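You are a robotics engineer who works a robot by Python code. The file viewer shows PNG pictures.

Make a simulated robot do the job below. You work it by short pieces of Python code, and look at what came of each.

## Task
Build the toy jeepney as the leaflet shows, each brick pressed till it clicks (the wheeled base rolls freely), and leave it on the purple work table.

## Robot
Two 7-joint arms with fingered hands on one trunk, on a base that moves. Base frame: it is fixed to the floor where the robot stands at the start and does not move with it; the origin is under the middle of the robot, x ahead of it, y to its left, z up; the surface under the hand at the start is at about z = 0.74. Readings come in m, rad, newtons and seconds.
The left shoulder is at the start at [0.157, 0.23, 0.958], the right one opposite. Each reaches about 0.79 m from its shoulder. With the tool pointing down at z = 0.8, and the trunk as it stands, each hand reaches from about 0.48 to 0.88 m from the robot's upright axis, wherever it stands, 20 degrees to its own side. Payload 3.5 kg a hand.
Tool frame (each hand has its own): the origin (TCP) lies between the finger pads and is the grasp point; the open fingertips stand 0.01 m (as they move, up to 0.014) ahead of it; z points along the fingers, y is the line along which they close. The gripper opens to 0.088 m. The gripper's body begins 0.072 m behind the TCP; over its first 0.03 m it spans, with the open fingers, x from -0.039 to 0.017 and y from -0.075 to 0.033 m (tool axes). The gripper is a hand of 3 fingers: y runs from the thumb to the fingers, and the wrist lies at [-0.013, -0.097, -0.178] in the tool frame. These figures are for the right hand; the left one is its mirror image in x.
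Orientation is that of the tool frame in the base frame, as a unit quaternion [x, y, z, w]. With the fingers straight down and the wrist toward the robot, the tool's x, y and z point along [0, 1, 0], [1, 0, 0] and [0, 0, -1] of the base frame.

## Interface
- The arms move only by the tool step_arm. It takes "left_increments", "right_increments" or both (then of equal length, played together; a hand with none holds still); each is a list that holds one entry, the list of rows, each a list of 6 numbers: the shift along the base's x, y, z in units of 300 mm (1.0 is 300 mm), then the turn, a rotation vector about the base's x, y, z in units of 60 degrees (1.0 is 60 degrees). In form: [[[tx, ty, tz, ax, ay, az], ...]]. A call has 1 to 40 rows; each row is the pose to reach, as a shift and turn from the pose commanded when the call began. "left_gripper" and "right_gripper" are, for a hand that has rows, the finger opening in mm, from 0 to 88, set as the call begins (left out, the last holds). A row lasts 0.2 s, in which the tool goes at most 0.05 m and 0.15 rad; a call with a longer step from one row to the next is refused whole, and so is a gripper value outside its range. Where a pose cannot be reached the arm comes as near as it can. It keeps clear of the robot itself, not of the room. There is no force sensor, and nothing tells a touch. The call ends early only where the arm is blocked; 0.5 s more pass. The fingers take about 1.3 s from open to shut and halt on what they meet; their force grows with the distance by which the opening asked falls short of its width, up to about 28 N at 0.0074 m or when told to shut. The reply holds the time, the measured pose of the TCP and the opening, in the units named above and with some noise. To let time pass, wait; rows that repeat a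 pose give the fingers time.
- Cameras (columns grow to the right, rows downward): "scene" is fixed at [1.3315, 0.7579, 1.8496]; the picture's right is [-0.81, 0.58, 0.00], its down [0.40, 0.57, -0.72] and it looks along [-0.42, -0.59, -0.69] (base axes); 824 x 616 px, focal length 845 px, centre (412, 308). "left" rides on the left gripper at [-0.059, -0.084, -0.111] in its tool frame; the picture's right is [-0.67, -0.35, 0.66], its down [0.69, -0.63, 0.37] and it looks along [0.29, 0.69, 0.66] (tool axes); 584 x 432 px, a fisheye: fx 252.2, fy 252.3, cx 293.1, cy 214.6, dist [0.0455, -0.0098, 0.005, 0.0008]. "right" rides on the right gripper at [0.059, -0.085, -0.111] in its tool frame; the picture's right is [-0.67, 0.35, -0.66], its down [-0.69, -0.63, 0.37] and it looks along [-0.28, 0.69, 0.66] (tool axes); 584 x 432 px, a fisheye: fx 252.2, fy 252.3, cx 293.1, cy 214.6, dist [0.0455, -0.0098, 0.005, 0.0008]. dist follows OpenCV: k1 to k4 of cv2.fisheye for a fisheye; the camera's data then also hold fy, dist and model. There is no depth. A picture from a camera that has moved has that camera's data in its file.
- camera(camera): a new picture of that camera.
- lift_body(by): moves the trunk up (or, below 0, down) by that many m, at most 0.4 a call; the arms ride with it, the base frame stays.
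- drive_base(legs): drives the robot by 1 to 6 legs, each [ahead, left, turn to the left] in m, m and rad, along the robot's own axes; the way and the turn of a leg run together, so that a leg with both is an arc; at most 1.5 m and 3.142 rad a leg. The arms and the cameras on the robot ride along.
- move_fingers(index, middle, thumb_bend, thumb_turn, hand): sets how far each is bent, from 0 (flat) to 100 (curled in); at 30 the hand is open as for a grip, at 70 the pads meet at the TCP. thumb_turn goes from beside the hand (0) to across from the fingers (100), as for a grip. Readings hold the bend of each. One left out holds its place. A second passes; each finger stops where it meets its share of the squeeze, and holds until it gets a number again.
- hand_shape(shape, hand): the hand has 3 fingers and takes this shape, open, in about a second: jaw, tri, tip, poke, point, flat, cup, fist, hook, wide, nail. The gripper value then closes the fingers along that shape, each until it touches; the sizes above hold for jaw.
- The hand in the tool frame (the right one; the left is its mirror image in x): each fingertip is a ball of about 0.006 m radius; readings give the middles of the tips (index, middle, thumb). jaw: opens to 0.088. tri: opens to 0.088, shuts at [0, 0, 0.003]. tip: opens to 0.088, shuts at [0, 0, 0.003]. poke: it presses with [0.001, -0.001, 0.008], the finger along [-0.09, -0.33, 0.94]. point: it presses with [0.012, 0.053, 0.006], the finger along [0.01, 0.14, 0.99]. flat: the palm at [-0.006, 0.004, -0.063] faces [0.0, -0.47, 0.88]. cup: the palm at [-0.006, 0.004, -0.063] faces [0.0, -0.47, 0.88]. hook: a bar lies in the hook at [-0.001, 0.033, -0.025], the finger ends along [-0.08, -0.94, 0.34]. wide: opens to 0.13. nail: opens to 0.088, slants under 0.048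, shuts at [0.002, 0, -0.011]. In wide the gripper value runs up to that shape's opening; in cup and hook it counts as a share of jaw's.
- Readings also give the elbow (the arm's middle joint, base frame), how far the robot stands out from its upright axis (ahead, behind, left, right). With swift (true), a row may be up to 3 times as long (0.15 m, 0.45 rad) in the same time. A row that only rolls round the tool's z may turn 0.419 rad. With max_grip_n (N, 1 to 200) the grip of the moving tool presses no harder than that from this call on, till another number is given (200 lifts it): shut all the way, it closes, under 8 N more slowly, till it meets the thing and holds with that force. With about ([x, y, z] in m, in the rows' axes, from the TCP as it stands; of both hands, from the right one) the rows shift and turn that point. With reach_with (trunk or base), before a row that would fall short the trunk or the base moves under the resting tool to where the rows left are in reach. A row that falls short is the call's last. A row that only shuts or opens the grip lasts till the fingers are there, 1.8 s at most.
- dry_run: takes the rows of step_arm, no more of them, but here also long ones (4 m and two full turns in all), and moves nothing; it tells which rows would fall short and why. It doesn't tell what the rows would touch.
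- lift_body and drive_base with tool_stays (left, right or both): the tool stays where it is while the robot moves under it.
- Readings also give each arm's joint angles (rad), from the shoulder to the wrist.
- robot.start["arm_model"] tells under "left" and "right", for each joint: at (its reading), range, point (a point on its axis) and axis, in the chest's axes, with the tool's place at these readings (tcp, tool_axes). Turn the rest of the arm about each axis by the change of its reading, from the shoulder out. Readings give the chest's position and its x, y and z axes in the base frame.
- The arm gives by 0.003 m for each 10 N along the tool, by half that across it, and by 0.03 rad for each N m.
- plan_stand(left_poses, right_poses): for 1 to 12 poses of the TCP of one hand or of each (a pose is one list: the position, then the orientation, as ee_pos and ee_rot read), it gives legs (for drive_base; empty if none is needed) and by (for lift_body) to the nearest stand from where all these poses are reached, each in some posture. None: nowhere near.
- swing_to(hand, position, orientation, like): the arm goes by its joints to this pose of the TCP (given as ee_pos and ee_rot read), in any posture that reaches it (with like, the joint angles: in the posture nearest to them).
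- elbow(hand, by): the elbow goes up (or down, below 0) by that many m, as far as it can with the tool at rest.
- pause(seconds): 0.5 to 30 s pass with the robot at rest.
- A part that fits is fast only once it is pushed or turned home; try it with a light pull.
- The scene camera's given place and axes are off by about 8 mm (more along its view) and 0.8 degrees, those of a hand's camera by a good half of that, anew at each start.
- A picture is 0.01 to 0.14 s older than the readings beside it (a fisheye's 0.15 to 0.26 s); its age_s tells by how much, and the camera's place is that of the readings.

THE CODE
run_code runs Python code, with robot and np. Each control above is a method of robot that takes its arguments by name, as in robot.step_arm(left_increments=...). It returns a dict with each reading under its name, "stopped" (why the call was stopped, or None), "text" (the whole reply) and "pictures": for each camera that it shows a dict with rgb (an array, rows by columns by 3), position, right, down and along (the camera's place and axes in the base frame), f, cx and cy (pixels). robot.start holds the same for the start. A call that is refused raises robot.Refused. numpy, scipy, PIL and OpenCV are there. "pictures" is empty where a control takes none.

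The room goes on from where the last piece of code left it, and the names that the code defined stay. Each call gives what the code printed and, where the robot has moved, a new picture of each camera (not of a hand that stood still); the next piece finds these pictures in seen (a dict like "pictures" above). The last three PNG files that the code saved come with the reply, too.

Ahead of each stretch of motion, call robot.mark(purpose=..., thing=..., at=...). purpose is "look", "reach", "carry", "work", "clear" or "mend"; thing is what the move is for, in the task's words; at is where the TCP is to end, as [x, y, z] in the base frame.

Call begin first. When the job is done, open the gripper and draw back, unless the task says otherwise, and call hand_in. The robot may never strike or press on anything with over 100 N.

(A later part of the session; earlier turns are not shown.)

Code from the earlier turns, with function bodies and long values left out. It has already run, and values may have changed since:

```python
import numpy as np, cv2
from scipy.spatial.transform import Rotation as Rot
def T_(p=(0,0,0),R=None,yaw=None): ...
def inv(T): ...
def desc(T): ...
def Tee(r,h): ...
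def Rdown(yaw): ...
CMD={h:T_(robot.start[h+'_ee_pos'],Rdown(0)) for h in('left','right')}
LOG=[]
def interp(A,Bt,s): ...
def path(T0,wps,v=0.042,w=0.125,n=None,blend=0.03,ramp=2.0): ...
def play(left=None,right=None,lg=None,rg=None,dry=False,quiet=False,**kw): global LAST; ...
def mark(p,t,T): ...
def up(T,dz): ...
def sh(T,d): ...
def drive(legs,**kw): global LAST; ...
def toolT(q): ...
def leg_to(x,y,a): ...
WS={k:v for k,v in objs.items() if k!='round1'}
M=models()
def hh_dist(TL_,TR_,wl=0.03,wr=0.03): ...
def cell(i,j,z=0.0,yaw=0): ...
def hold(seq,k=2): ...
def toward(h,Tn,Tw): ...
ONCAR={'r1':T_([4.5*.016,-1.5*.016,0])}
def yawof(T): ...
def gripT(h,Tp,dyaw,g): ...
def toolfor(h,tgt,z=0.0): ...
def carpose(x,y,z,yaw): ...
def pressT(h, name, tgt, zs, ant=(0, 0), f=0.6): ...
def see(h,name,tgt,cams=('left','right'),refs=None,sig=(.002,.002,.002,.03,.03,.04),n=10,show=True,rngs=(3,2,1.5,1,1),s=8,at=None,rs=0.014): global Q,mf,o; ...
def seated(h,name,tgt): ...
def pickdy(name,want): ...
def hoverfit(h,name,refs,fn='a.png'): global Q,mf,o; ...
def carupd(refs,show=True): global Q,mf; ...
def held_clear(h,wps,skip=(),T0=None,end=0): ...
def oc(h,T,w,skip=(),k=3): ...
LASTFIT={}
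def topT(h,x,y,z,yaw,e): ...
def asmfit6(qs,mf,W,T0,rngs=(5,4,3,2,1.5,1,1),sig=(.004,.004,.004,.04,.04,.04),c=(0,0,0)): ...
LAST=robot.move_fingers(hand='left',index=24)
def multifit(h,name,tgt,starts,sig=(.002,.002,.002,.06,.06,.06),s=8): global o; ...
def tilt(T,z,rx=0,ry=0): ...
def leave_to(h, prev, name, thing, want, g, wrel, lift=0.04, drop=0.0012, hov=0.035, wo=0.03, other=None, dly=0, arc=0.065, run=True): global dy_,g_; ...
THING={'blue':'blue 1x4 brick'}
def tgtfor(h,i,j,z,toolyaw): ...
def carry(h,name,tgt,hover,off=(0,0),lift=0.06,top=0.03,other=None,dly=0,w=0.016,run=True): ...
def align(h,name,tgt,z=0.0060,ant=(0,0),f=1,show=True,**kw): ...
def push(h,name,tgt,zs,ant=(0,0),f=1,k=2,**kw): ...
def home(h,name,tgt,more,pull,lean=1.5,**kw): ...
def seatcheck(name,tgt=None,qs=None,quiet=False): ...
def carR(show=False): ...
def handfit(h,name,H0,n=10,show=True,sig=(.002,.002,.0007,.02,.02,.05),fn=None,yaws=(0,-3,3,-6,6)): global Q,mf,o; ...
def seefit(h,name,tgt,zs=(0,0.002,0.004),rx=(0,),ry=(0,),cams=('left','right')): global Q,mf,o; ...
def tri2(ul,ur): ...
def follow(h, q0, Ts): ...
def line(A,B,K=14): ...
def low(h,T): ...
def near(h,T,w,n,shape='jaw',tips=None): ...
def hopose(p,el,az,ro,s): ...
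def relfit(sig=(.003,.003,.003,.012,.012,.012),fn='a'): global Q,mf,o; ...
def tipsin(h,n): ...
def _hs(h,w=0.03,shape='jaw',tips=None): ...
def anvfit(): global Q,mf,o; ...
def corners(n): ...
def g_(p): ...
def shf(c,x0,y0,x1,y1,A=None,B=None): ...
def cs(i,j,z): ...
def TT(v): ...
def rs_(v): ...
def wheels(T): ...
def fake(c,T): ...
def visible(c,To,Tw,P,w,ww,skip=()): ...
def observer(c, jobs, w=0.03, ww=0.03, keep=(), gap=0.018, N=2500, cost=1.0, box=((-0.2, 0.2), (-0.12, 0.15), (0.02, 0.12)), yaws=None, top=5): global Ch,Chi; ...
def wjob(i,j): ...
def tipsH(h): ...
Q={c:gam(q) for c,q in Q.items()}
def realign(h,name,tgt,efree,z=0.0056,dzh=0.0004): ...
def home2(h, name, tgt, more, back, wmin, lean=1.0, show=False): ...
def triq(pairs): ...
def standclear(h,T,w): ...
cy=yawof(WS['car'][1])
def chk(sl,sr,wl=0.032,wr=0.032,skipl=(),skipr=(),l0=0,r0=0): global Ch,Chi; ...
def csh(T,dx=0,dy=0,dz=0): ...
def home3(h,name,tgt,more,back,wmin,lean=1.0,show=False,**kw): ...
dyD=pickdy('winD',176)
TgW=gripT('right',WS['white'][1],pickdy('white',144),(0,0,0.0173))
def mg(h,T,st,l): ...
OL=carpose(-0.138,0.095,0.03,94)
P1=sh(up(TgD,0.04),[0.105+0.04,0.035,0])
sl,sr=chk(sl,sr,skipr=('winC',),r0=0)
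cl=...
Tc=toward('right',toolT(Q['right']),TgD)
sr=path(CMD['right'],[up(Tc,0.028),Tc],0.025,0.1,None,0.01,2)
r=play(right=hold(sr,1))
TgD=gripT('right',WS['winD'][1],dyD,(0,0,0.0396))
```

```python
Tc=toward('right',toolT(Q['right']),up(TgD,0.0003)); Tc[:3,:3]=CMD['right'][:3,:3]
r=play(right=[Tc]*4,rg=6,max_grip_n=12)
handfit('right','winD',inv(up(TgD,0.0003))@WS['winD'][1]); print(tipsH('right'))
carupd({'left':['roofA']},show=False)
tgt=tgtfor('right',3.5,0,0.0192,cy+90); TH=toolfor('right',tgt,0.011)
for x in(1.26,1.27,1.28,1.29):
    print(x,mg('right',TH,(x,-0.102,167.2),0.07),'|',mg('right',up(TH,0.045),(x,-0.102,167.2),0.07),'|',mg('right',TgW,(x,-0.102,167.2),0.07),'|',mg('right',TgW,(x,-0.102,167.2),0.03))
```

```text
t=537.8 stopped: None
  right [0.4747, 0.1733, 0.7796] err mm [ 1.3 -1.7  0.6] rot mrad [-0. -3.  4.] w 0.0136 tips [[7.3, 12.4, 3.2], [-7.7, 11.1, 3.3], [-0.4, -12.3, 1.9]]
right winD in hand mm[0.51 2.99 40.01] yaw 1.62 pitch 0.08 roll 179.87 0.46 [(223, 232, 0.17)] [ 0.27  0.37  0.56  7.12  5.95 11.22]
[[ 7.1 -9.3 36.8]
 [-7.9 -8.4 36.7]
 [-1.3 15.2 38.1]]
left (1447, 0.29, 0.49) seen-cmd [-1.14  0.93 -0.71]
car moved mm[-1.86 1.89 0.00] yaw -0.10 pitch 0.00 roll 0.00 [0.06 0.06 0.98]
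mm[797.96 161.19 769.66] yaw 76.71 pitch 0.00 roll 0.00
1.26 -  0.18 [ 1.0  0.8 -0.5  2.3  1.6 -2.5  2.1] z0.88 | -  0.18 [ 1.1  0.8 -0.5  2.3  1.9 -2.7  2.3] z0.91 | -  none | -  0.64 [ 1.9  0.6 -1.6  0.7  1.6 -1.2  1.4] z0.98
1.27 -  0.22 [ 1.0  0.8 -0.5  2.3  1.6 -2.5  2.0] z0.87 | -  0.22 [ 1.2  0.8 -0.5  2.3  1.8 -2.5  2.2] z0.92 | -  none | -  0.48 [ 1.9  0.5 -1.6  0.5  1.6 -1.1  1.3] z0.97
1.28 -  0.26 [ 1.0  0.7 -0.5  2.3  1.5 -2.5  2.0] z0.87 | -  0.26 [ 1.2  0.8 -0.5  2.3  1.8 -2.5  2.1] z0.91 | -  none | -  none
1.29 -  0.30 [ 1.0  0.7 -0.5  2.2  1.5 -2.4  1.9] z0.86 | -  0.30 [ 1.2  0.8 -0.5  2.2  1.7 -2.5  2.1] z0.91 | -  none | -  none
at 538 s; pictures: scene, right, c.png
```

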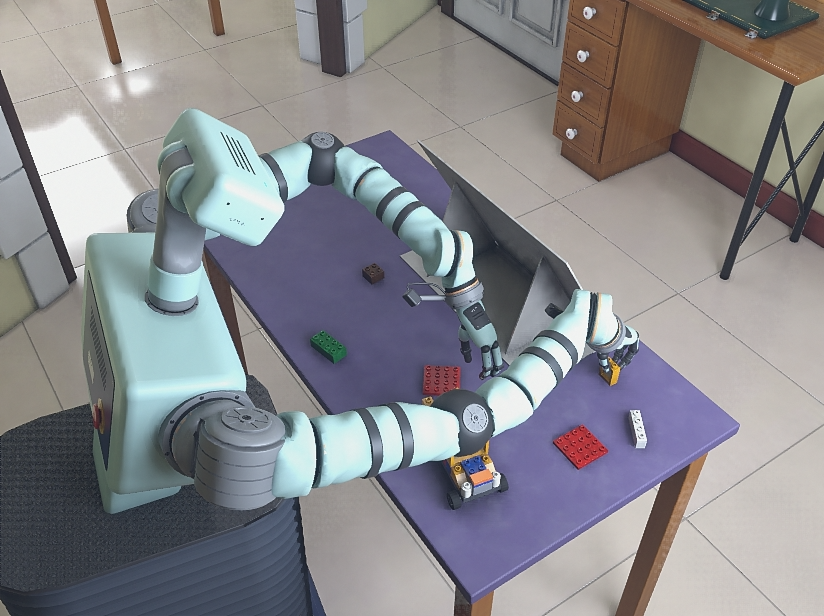

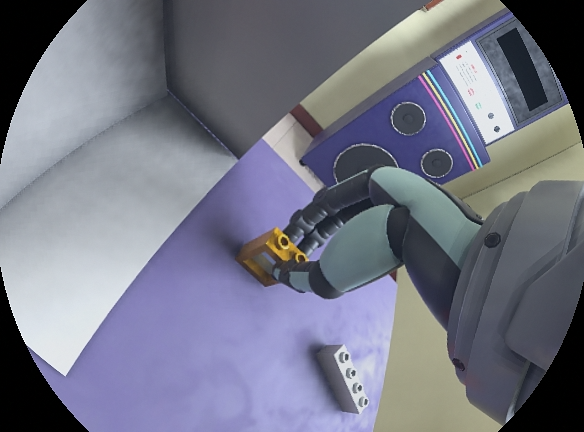

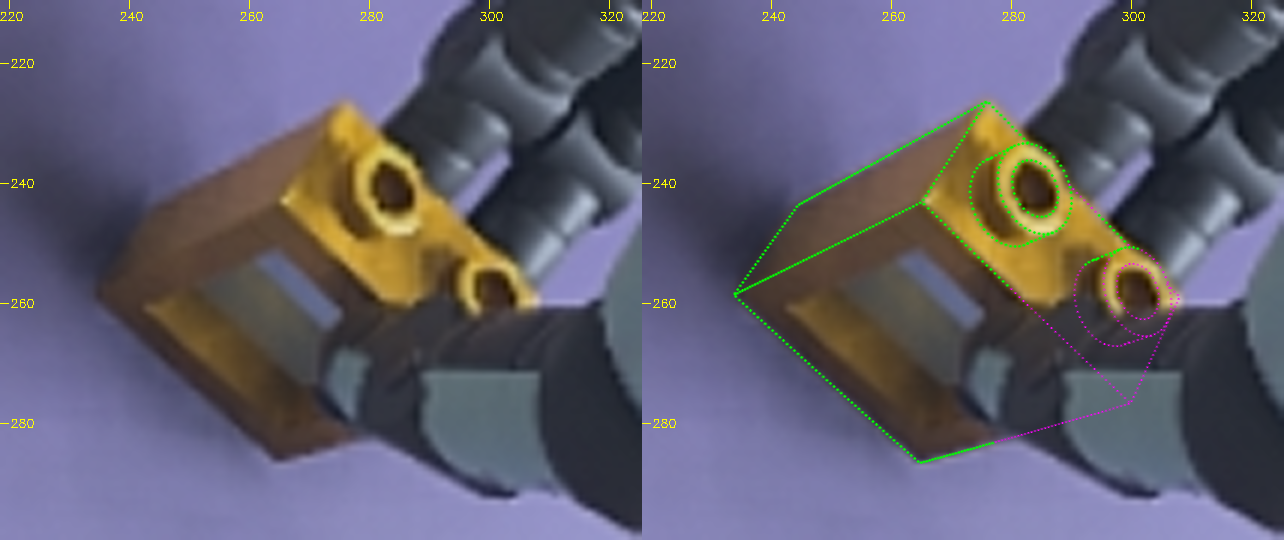

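```python
P3=csh(up(toolfor('right',tgt),0.054),0.012,0.085,0); P2=sh(P3,[-0.092,0,0]); print(desc(P2),desc(P3))
C=CMD['right']; W=[sh(C,[0.002,0.003,0.018]),sh(C,[0.05,0.04,0.06]),P2]
sr=path(C,W,0.04,0.125,None,0.025,2); chk([CMD['left']],sr,wr=0.016); print(held_clear('right',W),held_clear('right',[P3],T0=P2))
cl=[(oc('right',interp(P2,P3,d),0.016,(),1)[0],round(hh_dist(CMD['left'],interp(P2,P3,d),0.03,0.016)*1000)) for d in np.linspace(0,1.1,6)]; print(cl)
```

```text
mm[648.61 171.18 882.87] yaw -101.67 pitch 0.08 roll -179.87 mm[740.61 171.18 882.87] yaw -101.67 pitch 0.08 roll -179.87
rows 8 hand gap 68 at 4
left obj ((43, 'roofA'), 0) stand 70 ik err [0.] margin 0.93 [ 1.7  0.8 -1.5  1.6  1.9 -0.8  0.1] elbow z 1.04
right obj ((27, 'leaflet'), 0) stand 30 ik err [0.] margin 0.56 [ 1.3  0.7 -0.5  1.8  1.4 -2.1  1.6] elbow z 0.92
[('white', np.float64(41.8)), ('roofB', np.float64(64.7)), ('winC', np.float64(111.5)), ('winA', np.float64(111.7))] [('winC', np.float64(24.1)), ('scr', np.float64(24.5)), ('winA', np.float64(37.2)), ('red1', np.float64(53.8))]
[((94, 'leaflet'), 74), ((89, 'winC'), 76), ((73, 'winC'), 78), ((59, 'winC'), 78), ((48, 'winC'), 83), ((43, 'winC'), 90)]
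at 538 s; pictures: none, as the robot has not moved
```

```python
mark('carry',THING['winD'],toolfor('right',tgt))
r=play(right=sr); assert not r['stopped']
r=drive([leg_to(1.300,-0.102,167.0)],tool_stays='left'); assert not r['stopped']
T=Tee(LAST,'right'); print(desc(inv(CMD['right'])@T))
CMD['right']=T_(T[:3,3],Rot.from_euler('z',yawof(T)-yawof(CMD['right']),degrees=True).as_matrix()@CMD['right'][:3,:3]); LASTFIT.clear()
see('right','winD',tgt,show=False)
```

```text
t=540.5 stopped: None
  right [0.6487, 0.1693, 0.8834] err mm [ 0.1 -1.9  0.5] rot mrad [ 1. -3.  3.] w 0.0131 tips [[6.8, 10.8, 3.0], [-7.7, 11.1, 3.3], [-1.1, -12.1, 2.6]]
base [1.299, -0.0969, 2.915]
t=543.4 stopped: None
  left [0.675, 0.0523, 0.8002] err mm [-1.2  2.4  0.5] rot mrad [-2. -0. -4.] w 0.0295 tips [[-6.7, 21.2, 3.3], [7.8, 22.8, 4.1], [-0.6, -22.7, 2.5]]
  right [0.7404, 0.1717, 0.8826] err mm [ 0.3 -6.1 -0.3] rot mrad [ 2. -1.  1.] w 0.0132 tips [[6.8, 10.8, 3.0], [-7.7, 11.1, 3.3], [-0.2, -12.3, 1.8]]
mm[5.88 -1.50 0.27] yaw -0.08 pitch -0.10 roll 0.01
left (2612, 0.26, 0.48) seen-cmd [-2.66  2.19 -1.45] [-3.1 -2.4 -6.8]
right (3685, 0.29, 0.48) seen-cmd [ 1.   -2.13 -0.75] [ 3.  -6.8  3. ]
prior mm[-10.79 -83.62 52.96] yaw 0.07 pitch 0.26 roll 0.34
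fit   mm[-11.26 -82.27 53.92] yaw 2.35 pitch 1.04 roll 1.24 [(254, 254, 0.36), (229, 234, 0.22)] [0.18 0.14 0.13 4.96 5.46 6.07]
in hand mm[0.08 1.62 39.06] yaw -0.64 pitch -0.72 roll -179.24
at 543 s; pictures: scene, right
```

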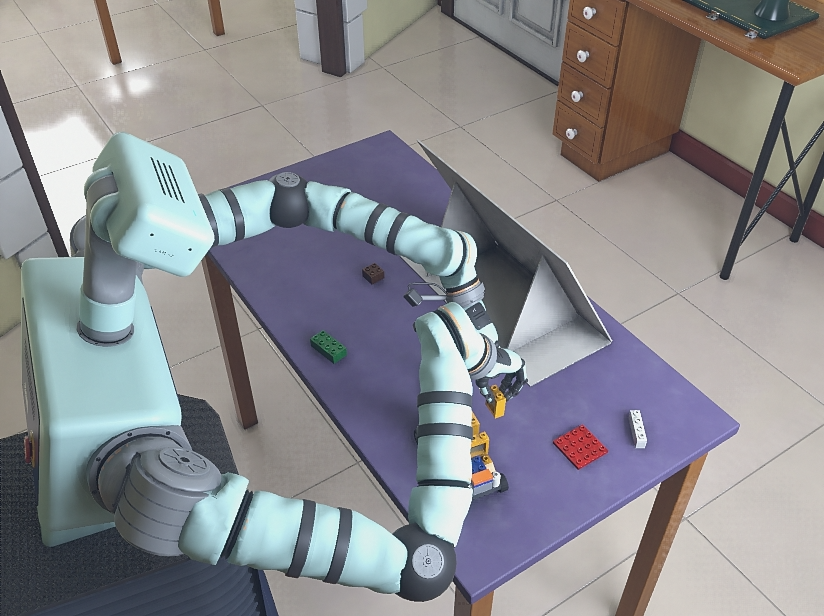

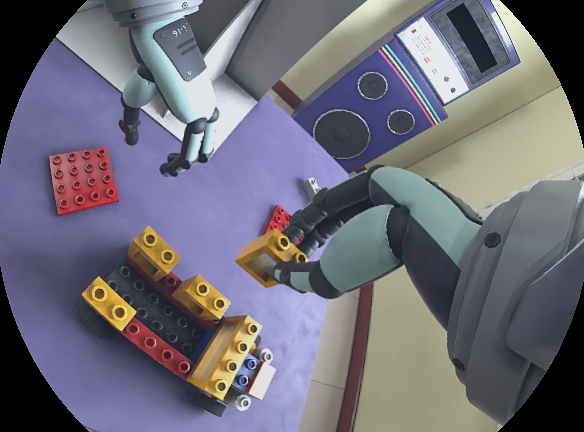

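```python
TH=pressT('right','winD',tgt,[0.0095],f=1)[0]; W=[csh(TH,0.002,0.012,0.045),csh(TH,0,0,0.02),TH]
sr=path(CMD['right'],W,0.03,0.125,None,0.015,2); chk([CMD['left']],sr,wr=0.016); hc=held_clear('right',W); print(hc)
assert hc[0][1]>3 and hc[1][1]>8
r=play(right=hold(sr,2)); see('right','winD',tgt)
```

```text
rows 6 hand gap 87 at 0
left obj ((43, 'roofA'), 0) stand 70 ik err [0.] margin 0.74 [ 1.7  0.6 -1.3  1.1  2.1 -1.  -0.3] elbow z 1.01
right obj ((15, 'scr'), 5) stand 175 ik err [0.] margin 0.33 [ 1.1  0.8 -0.7  2.2  1.4 -2.2  2. ] elbow z 0.91
[('red2', np.float64(5.6)), ('winC', np.float64(11.8)), ('scr', np.float64(13.5)), ('blue', np.float64(15.7))]
t=545.1 stopped: None
  right [0.8191, 0.1416, 0.8379] err mm [ 0.3 -0.7 -0.2] rot mrad [ 5. -3.  5.] w 0.0132 tips [[6.8, 10.8, 3.0], [-7.7, 11.1, 3.3], [-0.2, -12.3, 1.8]]
left (2440, 0.28, 0.48) seen-cmd [-2.66  2.3  -1.23] [-3.4 -2.4 -6.4]
right (2072, 0.25, 0.44) seen-cmd [ 1.76 -2.1  -0.73] [ 1.5 -4.4  6.4]
prior mm[-0.12 0.65 9.53] yaw 0.19 pitch -0.11 roll -0.12
fit   mm[0.15 0.91 9.31] yaw -0.98 pitch -0.21 roll 0.67 [(142, 143, 0.21), (231, 238, 0.22)] [0.17 0.14 0.16 5.08 5.63 7.37]
in hand mm[0.34 1.37 39.28] yaw 0.53 pitch -0.64 roll -178.46
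at 545 s; pictures: scene, right, a.png, b.png
```

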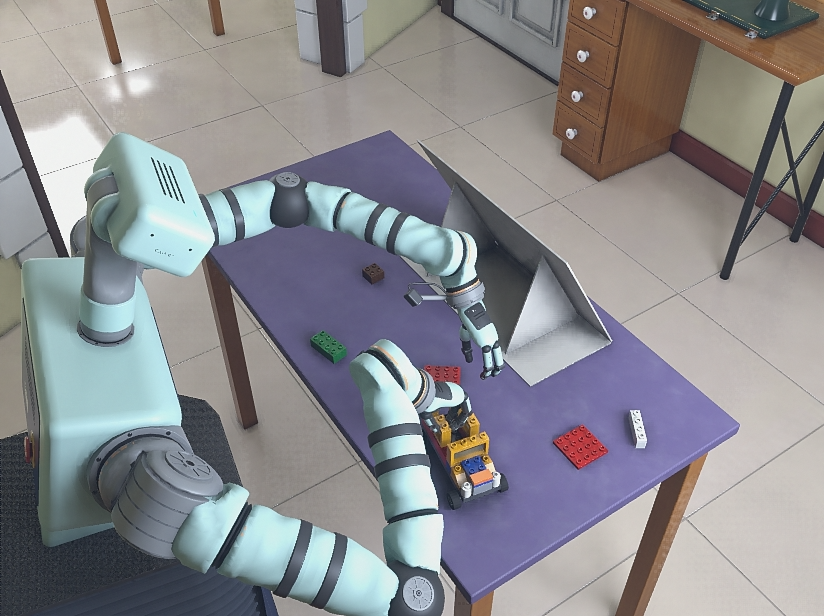

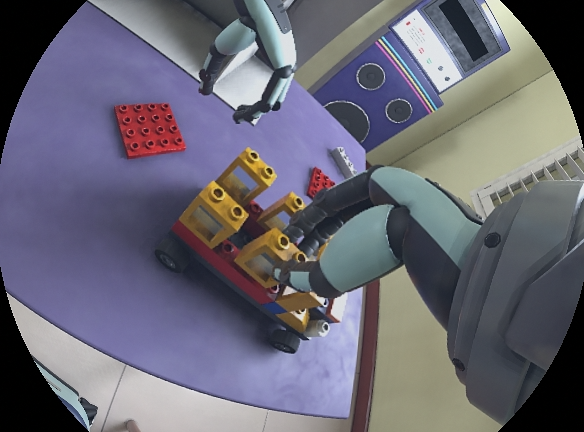

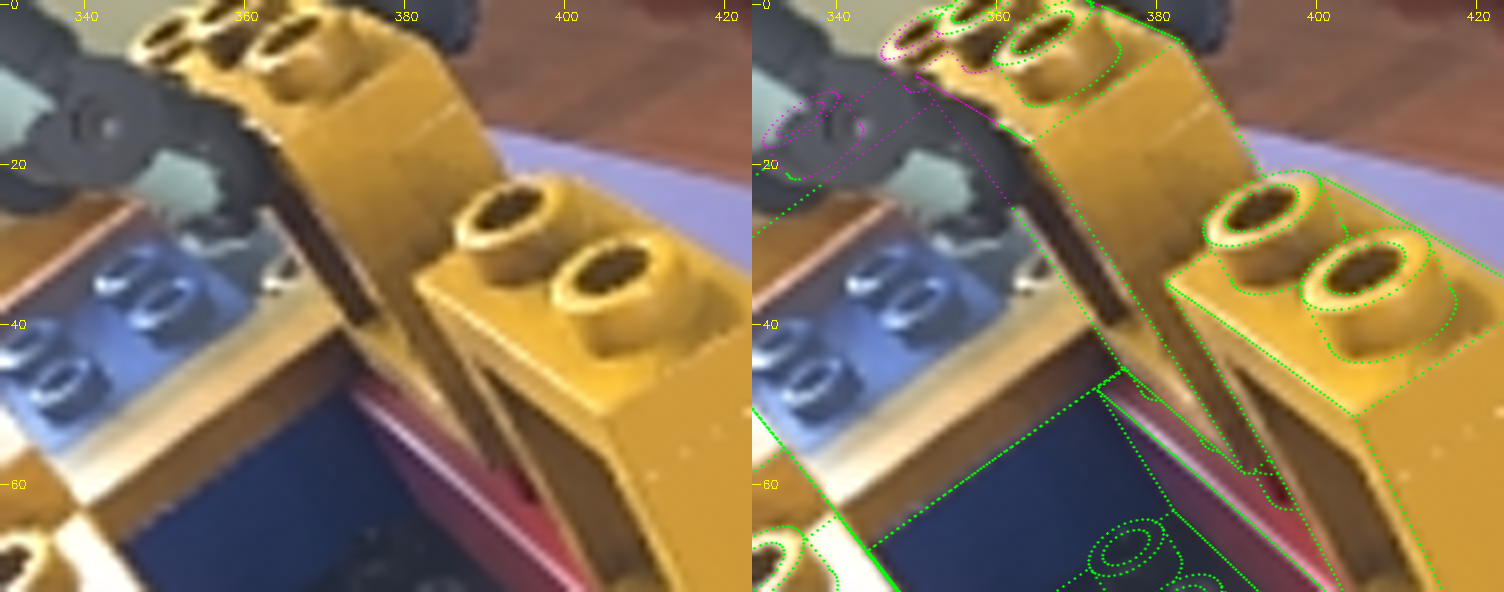

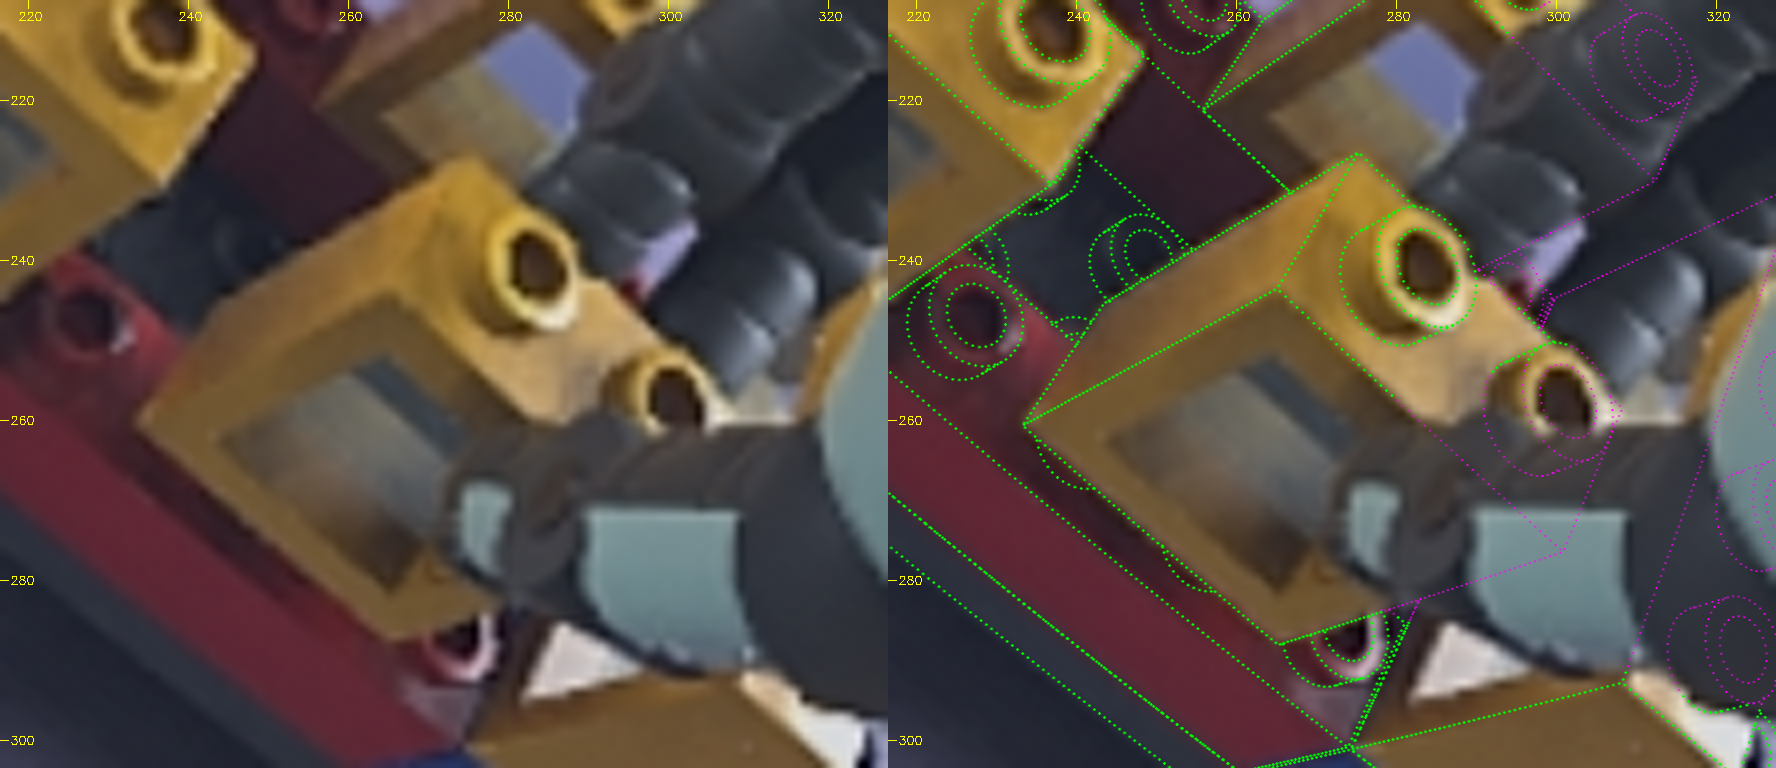

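```python
align('right','winD',tgt,z=0.0055,show=False)
```

```text
left (2404, 0.27, 0.48) seen-cmd [-2.64  2.27 -1.57] [-2.8 -3.1 -6.4]
right (2064, 0.26, 0.43) seen-cmd [ 1.89 -1.9  -1.23] [ 1.1 -6.1  1.4]
prior mm[-0.22 0.14 5.00] yaw -0.28 pitch -0.01 roll 0.10
fit   mm[-0.26 -0.12 4.77] yaw -0.29 pitch -0.18 roll 0.01 [(192, 194, 0.33), (229, 236, 0.2)] [0.17 0.15 0.13 4.91 5.42 6.92]
in hand mm[0.30 1.62 39.51] yaw 0.55 pitch -0.46 roll -178.56
at 546 s; pictures: scene, right
```

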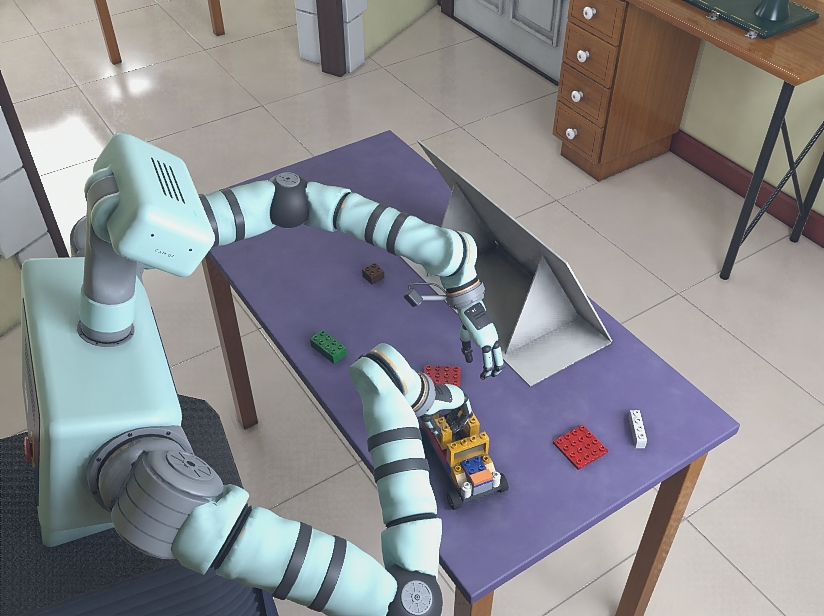

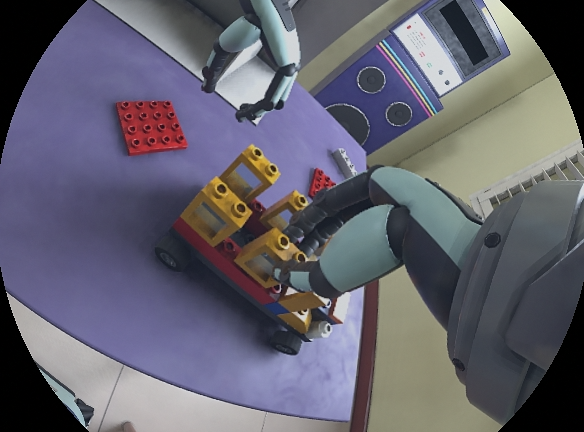

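```python
mark('work',THING['winD'],toolfor('right',tgt))
r=push('right','winD',tgt,[0.0042,0.0028,0.001,-0.0005],ant=(-0.0001,-0.00005),f=0.0,k=1)
seefit('right','winD',tgt,zs=(0.001,0.003,0.0045))
```

```text
t=547.0 stopped: None
  right [0.8182, 0.1415, 0.8311] err mm [-0.2 -0.8  2.1] rot mrad [ 3. -3.  6.] w 0.0133 tips [[6.8, 10.8, 3.0], [-7.7, 11.1, 3.3], [-0.2, -12.3, 1.8]]
left (2423, 0.26, 0.47) seen-cmd [-2.21  3.03 -1.4 ] [-3.  -2.9 -6.4]
right (2087, 0.25, 0.43) seen-cmd [ 1.88 -0.95  1.35] [ 1.  -3.3  8. ]
fit   mm[-0.04 0.11 2.92] yaw -0.00 pitch -1.48 roll 0.48 0.89 [(211, 212, 0.24), (226, 238, 0.19)]
in hand mm[1.26 1.17 38.67] yaw 0.96 pitch 0.78 roll -177.94
at 547 s; pictures: scene, right, a.png, b.png
```

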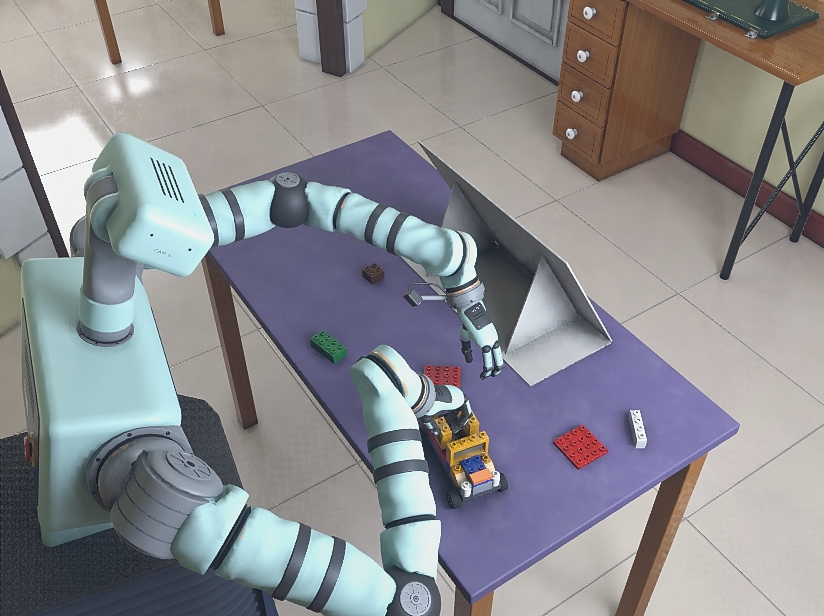

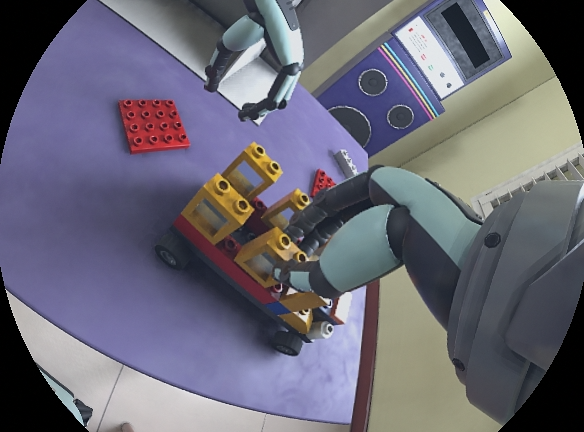

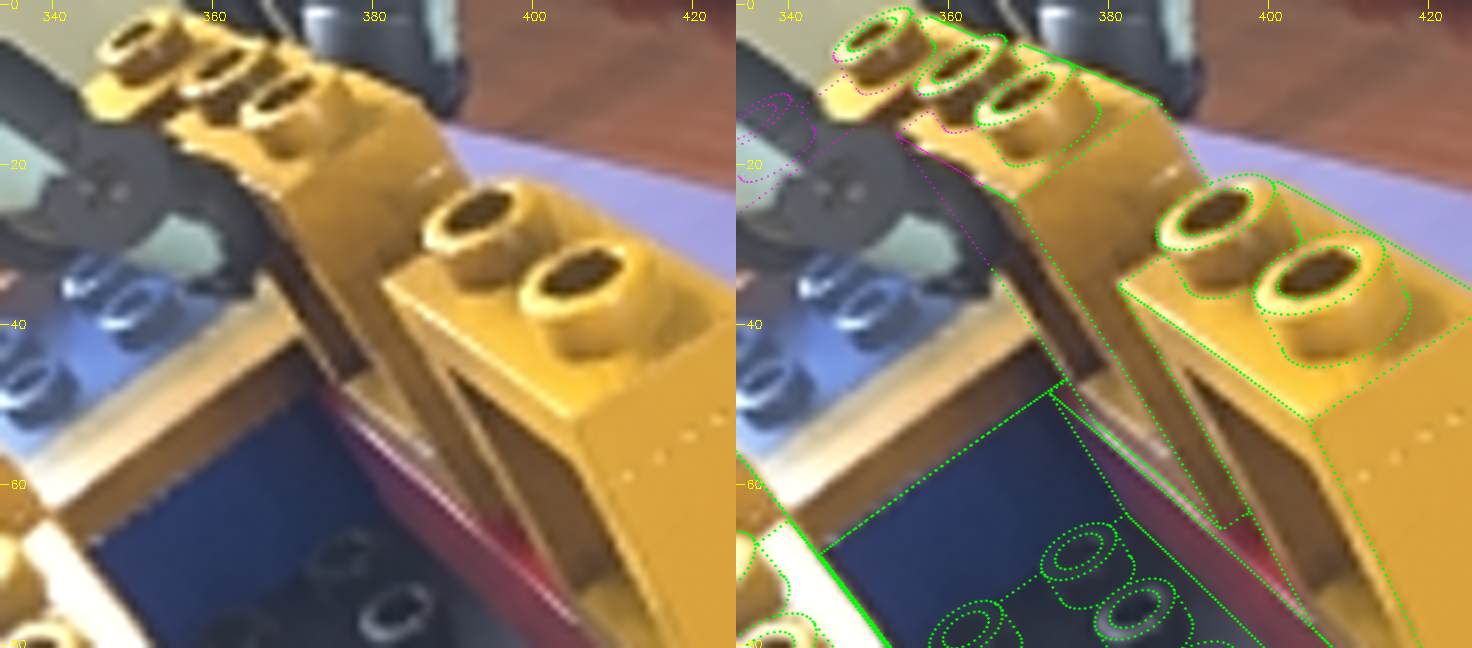

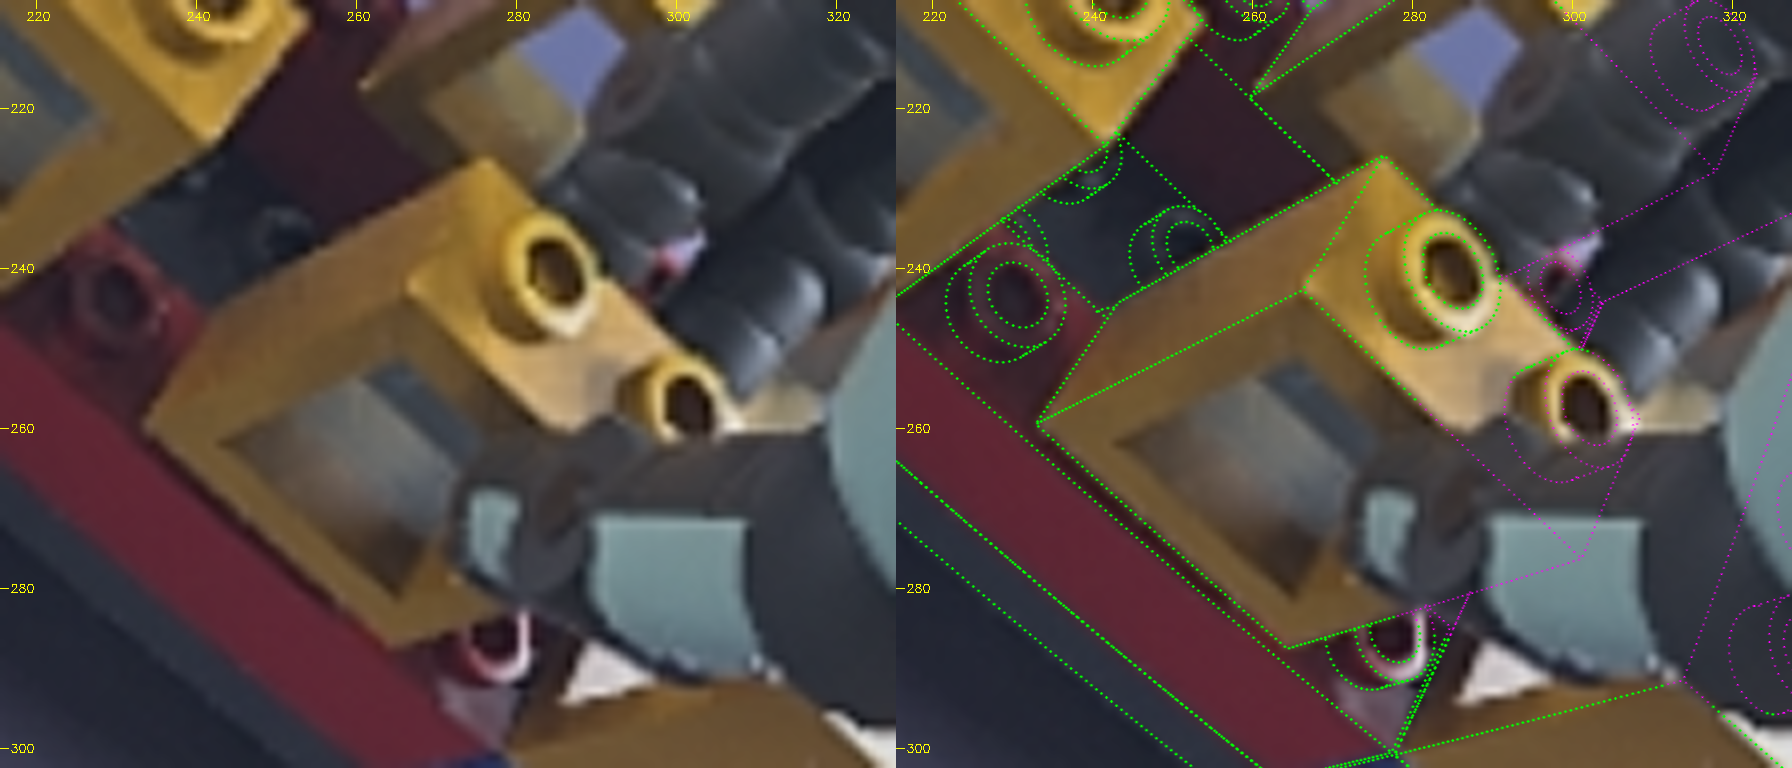

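```python
ok=home3('right','winD',tgt,0.0056,0.0010,0.0095,lean=1.0,show=True,max_grip_n=15)
```

```text
t=548.2 stopped: None
  right [0.8179, 0.1411, 0.8285] err mm [-0.6 -0.1  5.1] rot mrad [-1.  4.  4.] w 0.0136 tips [[6.8, 10.8, 3.0], [-7.5, 11.2, 3.5], [-0.7, -11.3, 0.6]]
t=548.9 stopped: None
  right [0.8174, 0.1418, 0.8309] err mm [-1.1  0.6  0.9] rot mrad [-0. -3.  5.] w 0.0128 tips [[6.8, 10.8, 3.0], [-7.5, 11.2, 3.5], [-0.7, -11.3, 0.6]]
left (2158, 0.3, 0.43) seen-cmd [-5.62  6.55 -0.66] [  1.   13.5 -27.3]
right (2069, 0.26, 0.44) seen-cmd [ 1.76 -1.25 -2.07] [  2.2  11.1 -13.9]
prior mm[0.00 0.00 0.00] yaw 0.00 pitch 0.00 roll 0.00
fit   mm[-0.07 -0.11 -0.07] yaw 0.36 pitch -0.11 roll 0.17 [(196, 199, 0.24), (226, 232, 0.21)] [0.17 0.14 0.12 4.86 5.18 7.  ]
in hand mm[0.89 0.74 39.27] yaw -0.64 pitch 0.84 roll -176.96
winD gap mm (rear-near, rear-far, front-near, front-far) [ 0.03 -0.03 -0.04 -0.1 ] [(194, 197, 0.28), (225, 231, 0.21)] sd 0.12
at 549 s; pictures: scene, a.png, b.png
```

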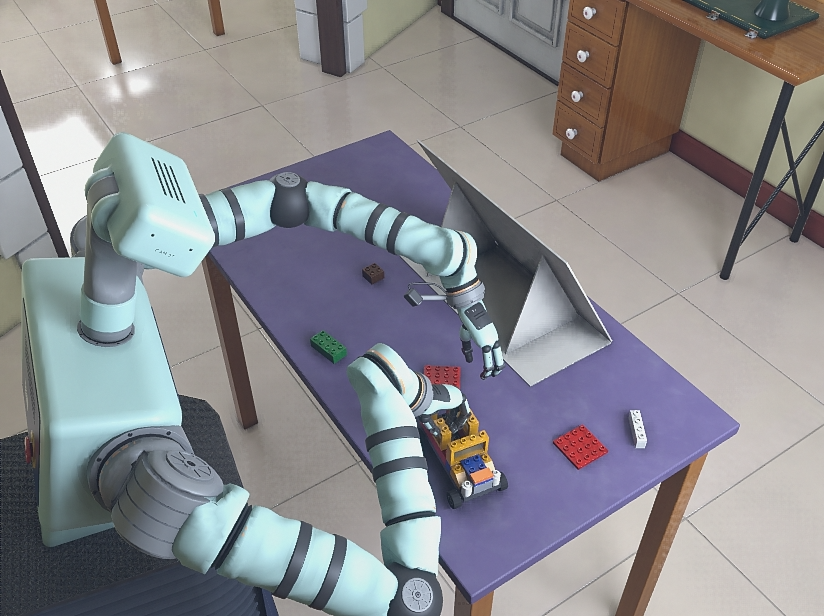

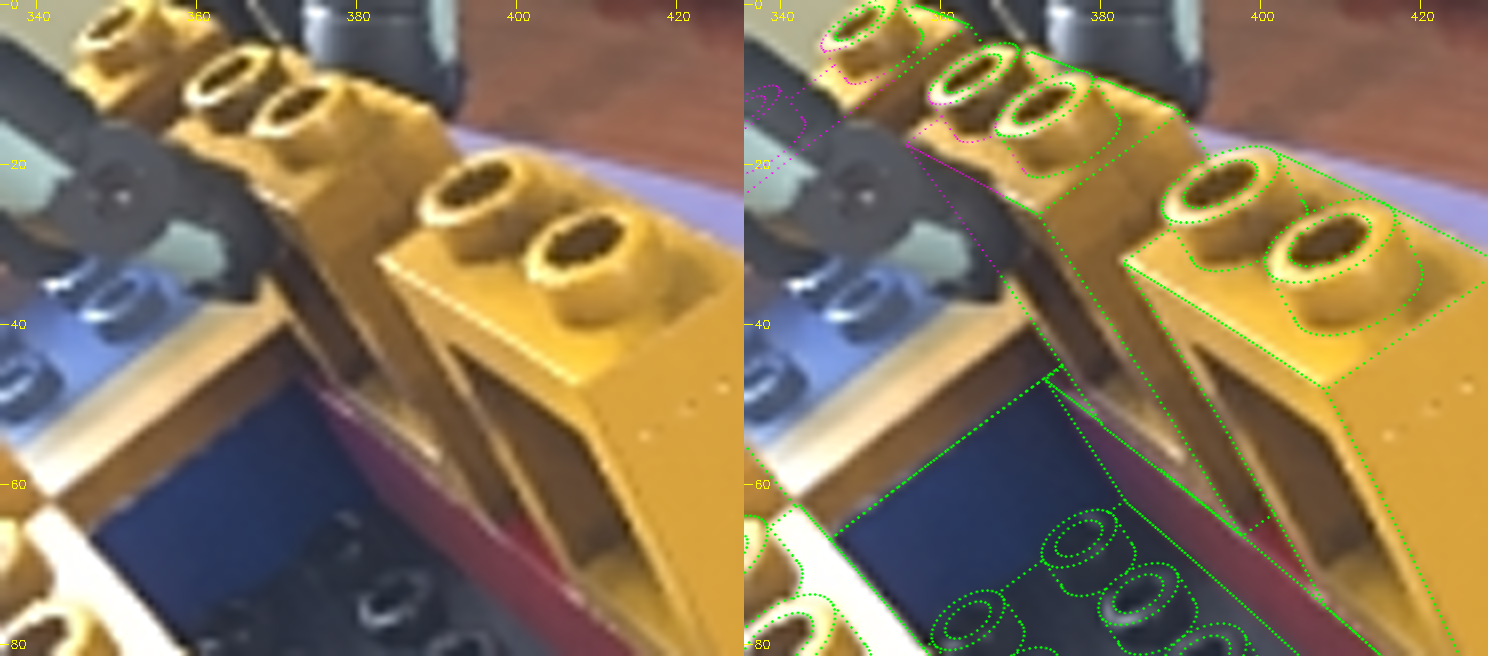

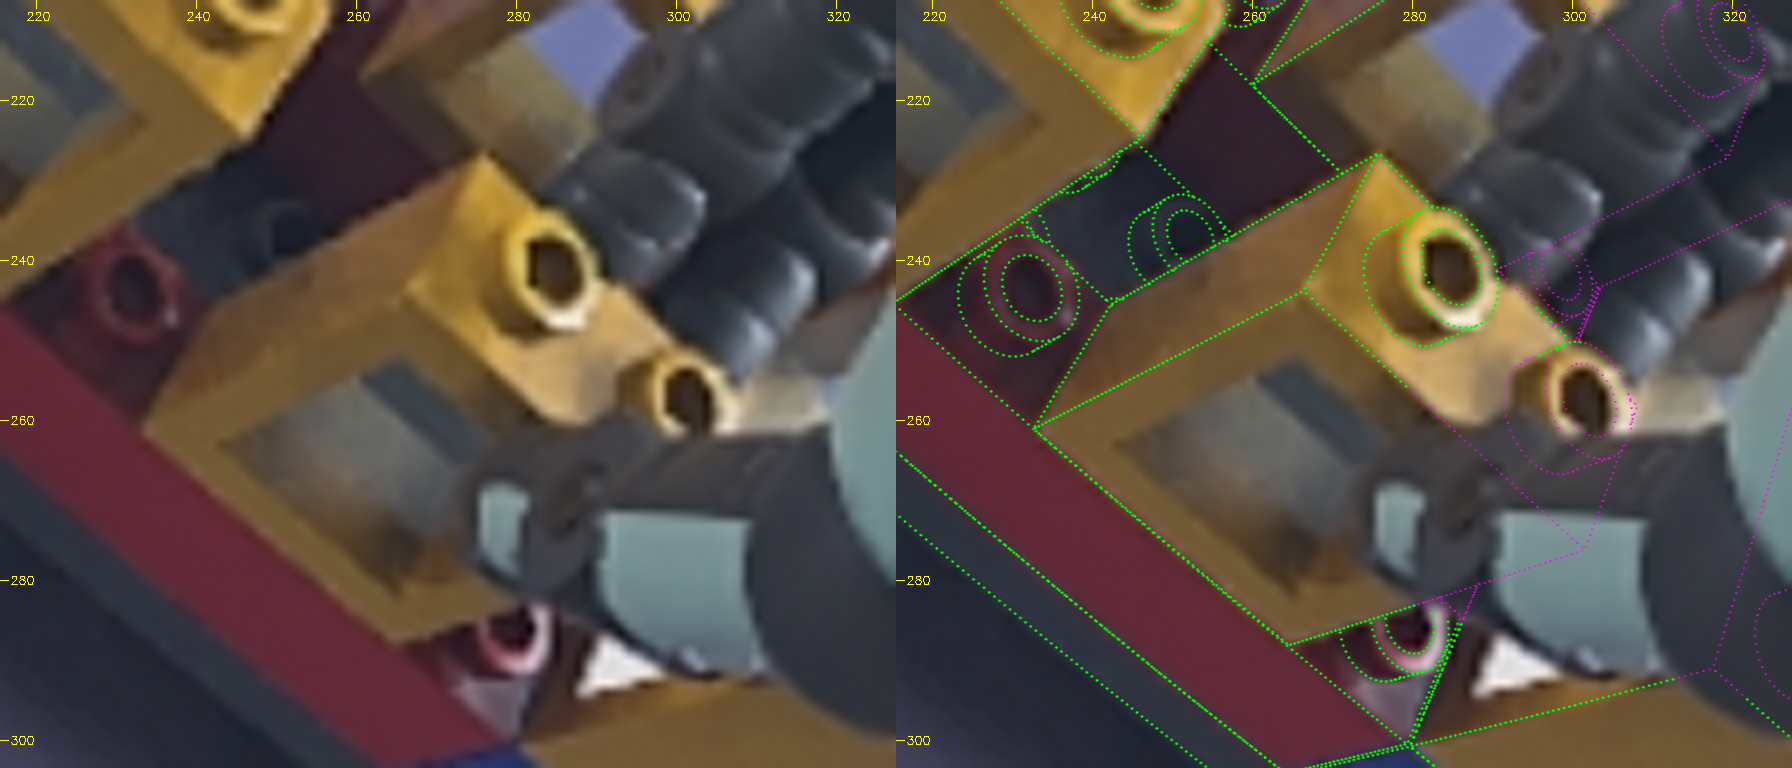

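```python
seated('right','winD',tgt)
THING.update(roofA='red 4x4 plate',roofB='red 4x4 plate',green='green 2x4 brick',brown='brown 2x2 brick',white='white 1x4 brick')
print(WS['roofA'][0],M[WS['roofA'][0]]['dim'],desc(WS['roofA'][1]),desc(WS['roofB'][1]))
def rjob(i): return (T_(cell(i,1.5,0.0576+0.0115)[:3,3],Rdown(cy+90)),cell(i,1.5,0.0576),WS['roofA'][0])
dyA=pickdy('roofA',141); TgRA=gripT('left',WS['roofA'][1],dyA,(0,0,0.0115))
res=observer('right',[rjob(1.5)],ww=0.066,keep=[up(TgRA,0.03),up(interp(TgRA,rjob(1.5)[0],0.5),0.08)],cost=0.4,top=10,box=((-0.1,0.15),(0.05,0.22),(0.02,0.13)),yaws=(170,275))
print([ (round(t),l['left_grip_width'],np.round(np.array(l['left_fingertips'])*1000,1).tolist()) for t,c,l in LOG if 0.055<l['left_grip_width']<0.08][::6])
print([ (round(t),l['right_grip_width'],np.round(np.array(l['right_fingertips'])*1000,1).tolist()) for t,c,l in LOG if 0.055<l['right_grip_width']<0.08][::6])
```

```text
p44 (0.0636, 0.0636, 0.0064) mm[713.33 3.99 738.52] yaw -129.39 pitch 0.00 roll 0.00 mm[617.88 250.95 738.52] yaw -93.60 pitch 0.00 roll 0.00
0.213 sd 0.181 gap 20 [-5.60000e-02  1.01000e-01  3.00000e-02  2.40066e+02] [ 1.3  0.6 -0.5  1.2  1.8 -1.6 -0.2]
0.222 sd 0.186 gap 34 [-3.50000e-02  1.10000e-01  2.70000e-02  2.57933e+02] [ 1.4  0.5 -0.5  0.9  2.  -1.8 -0.6]
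0.223 sd 0.184 gap 21 [-5.10000e-02  1.14000e-01  5.70000e-02  2.68816e+02] [ 1.6  0.4 -0.5  0.6  2.1 -2.  -0.7]
0.224 sd 0.192 gap 33 [-3.40000e-02  1.04000e-01  2.90000e-02  2.45463e+02] [ 1.3  0.6 -0.5  1.1  1.9 -1.7 -0.3]
0.226 sd 0.193 gap 37 [-3.40000e-02  1.16000e-01  6.10000e-02  2.44614e+02] [ 1.4  0.6 -0.5  1.   1.9 -1.7 -0.3]
0.228 sd 0.190 gap 44 [-2.70000e-02  1.22000e-01  4.00000e-02  2.62547e+02] [ 1.5  0.5 -0.5  0.7  2.1 -1.9 -0.7]
0.230 sd 0.192 gap 34 [-5.20000e-02  1.28000e-01  7.80000e-02  2.59211e+02] [ 1.6  0.5 -0.5  0.7  2.1 -1.9 -0.6]
0.234 sd 0.201 gap 41 [-1.60000e-02  1.11000e-01  2.10000e-02  2.42871e+02] [ 1.3  0.6 -0.5  1.1  1.9 -1.6 -0.4]
0.235 sd 0.194 gap 23 [-4.70000e-02  1.20000e-01  6.80000e-02  2.74506e+02] [ 1.7  0.4 -0.5  0.2  2.2 -2.1 -0.9]
0.236 sd 0.199 gap 39 [-2.20000e-02  1.16000e-01  4.60000e-02  2.60902e+02] [ 1.5  0.5 -0.5  0.8  2.1 -1.9 -0.6]
[(169, 0.0607, [[-7.5, 35.8, 4.1], [7.8, 36.2, 3.1], [0.5, -34.9, 3.3]]), (182, 0.063, [[-8.7, 35.8, 5.1], [7.7, 35.6, 3.1], [-0.4, -34.0, 3.4]]), (195, 0.057, [[-6.5, 32.1, 3.9], [8.6, 37.0, 3.2], [0.0, -34.4, 3.4]]), (204, 0.0576, [[-7.3, 30.8, 4.0], [8.5, 36.7, 2.2], [0.3, -33.0, 2.9]]), (217, 0.0576, [[-4.3, 39.0, 4.4], [5.8, 37.6, 2.2], [0.3, -33.0, 2.9]]), (227, 0.0673, [[-6.3, 49.1, 2.5], [6.0, 37.0, 1.2], [1.4, -34.1, 2.3]])]
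[(184, 0.0623, [[7.3, 38.3, 4.2], [-6.6, 38.1, 3.8], [0.4, -38.4, 1.7]]), (224, 0.0604, [[6.8, 36.3, 3.3], [-7.1, 35.9, 4.2], [0.1, -36.7, 3.2]]), (233, 0.0604, [[6.8, 36.3, 3.3], [-7.1, 35.9, 4.2], [0.1, -36.7, 3.2]]), (243, 0.0604, [[6.8, 36.3, 3.3], [-7.1, 35.9, 4.2], [0.1, -36.7, 3.2]]), (254, 0.0604, [[6.8, 36.3, 3.3], [-7.1, 35.9, 4.2], [0.1, -36.7, 3.2]]), (265, 0.0604, [[6.8, 36.3, 3.3], [-7.1, 35.9, 4.2], [0.1, -36.7, 3.2]]), (277, 0.0604, [[6.8, 36.3, 3.3], [-7.1, 35.9, 4.2], [0.1, -36.7, 3.2]]), (285, 0.0604, [[6.8, 36.3, 3.3], [-7.1, 35.9, 4.2], [0.1, -36.7, 3.2]]), (319, 0.0615, [[6.4, 34.9, 2.9], [-7.5, 36.2, 4.2], [0.4, -37.1, 2.7]]), (333, 0.0615, [[6.4, 34.9, 2.9], [-7.5, 36.2, 4.2], [0.4, -37.1, 2.7]]), (346, 0.0615, [[6.4, 34.9, 2.9], [-7.5, 36.2, 4.2], [0.4, -37.1, 2.7]]), (356, 0.0615, [[6.4, 34.9, 2.9], [-7.5, 36.2, 4.2], [0.4, -37.1, 2.7]])]
at 549 s; pictures: none, as the robot has not moved
```

```python
OR=carpose(-0.034,0.112,0.033,246)
R0=up(CMD['right'],-0.0014)
sr=[R0]*3+path(R0,[up(R0,0.035),up(interp(R0,OR,0.7),0.045),OR],0.035,0.125,None,0.025,2)
HA=up(TgRA,0.03)
sl=path(CMD['left'],[up(interp(CMD['left'],HA,0.5),0.008),HA],0.02,0.1,None,0.02,2)
sl,sr=chk(sl,sr,wl=0.076,skipr=('winD',),r0=0)
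print([oc('right',T,0.031,(),1)[0] for T in sr])
g=min(hh_dist(a,b,0.076,0.031) for a,b in zip(sl,sr))
assert g>0.025
mark('reach',THING['roofA'],TgRA)
r=play(left=hold(sl,1),right=hold(sr,1),lg=76,rg=31)
carupd({'right':['roofA','green','brown']},show=True)
hoverfit('left','roofA',['car']+list(ONCAR))
```

```text
rows 17 hand gap 61 at 16
left obj ((25, 'roofA'), 10) stand 73 ik err [0.] margin 0.76 [ 1.8  0.8 -1.7  1.7  1.2 -1.   1.4] elbow z 1.01
right obj ((6, 'winC'), 0) stand 131 ik err [0.] margin 0.32 [ 1.3  0.5 -0.4  1.   1.8 -1.8 -0.4] elbow z 0.9
[(6, 'winC'), (6, 'winC'), (6, 'winC'), (8, 'winD'), (19, 'winD'), (21, 'winD'), (20, 'winD'), (21, 'winC'), (20, 'winC'), (18, 'winC'), (17, 'winC'), (20, 'winC'), (29, 'winC'), (39, 'winC'), (51, 'winC'), (59, 'winC'), (62, 'winC')]
t=553.8 stopped: None
  left [0.7129, 0.0039, 0.7808] err mm [-1.7  0.4  0.8] rot mrad [-0. -4. -8.] w 0.0743 tips [[-7.9, 44.3, 2.5], [6.3, 43.7, 4.6], [0.3, -45.4, 2.5]]
  right [0.6793, 0.1539, 0.8039] err mm [-1.8  0.   1.2] rot mrad [ 0.  2. -2.] w 0.0303 tips [[7.0, 20.7, 2.4], [-6.4, 20.9, 3.9], [0.1, -21.3, 2.9]]
right (1023, 0.29, 0.24) seen-cmd [2.1  0.82 0.54]
car moved mm[-0.61 -0.68 0.00] yaw 0.52 pitch 0.00 roll 0.00 [0.03 0.02 0.47]
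mm[798.48 160.44 769.66] yaw 77.22 pitch 0.00 roll 0.00
left (3133, 0.47, 0.32) seen-cmd [-2.74 -0.57 -1.06] [ 14.6  -8.  -12.1]
roofA moved mm[0.06 -0.02 0.00] yaw 0.01 pitch 0.00 roll 0.00 [(1173, 1215, 0.31)] [0.05 0.05 0.   0.   0.   1.99]
at 554 s; pictures: scene, right, left, c.png, a.png
```

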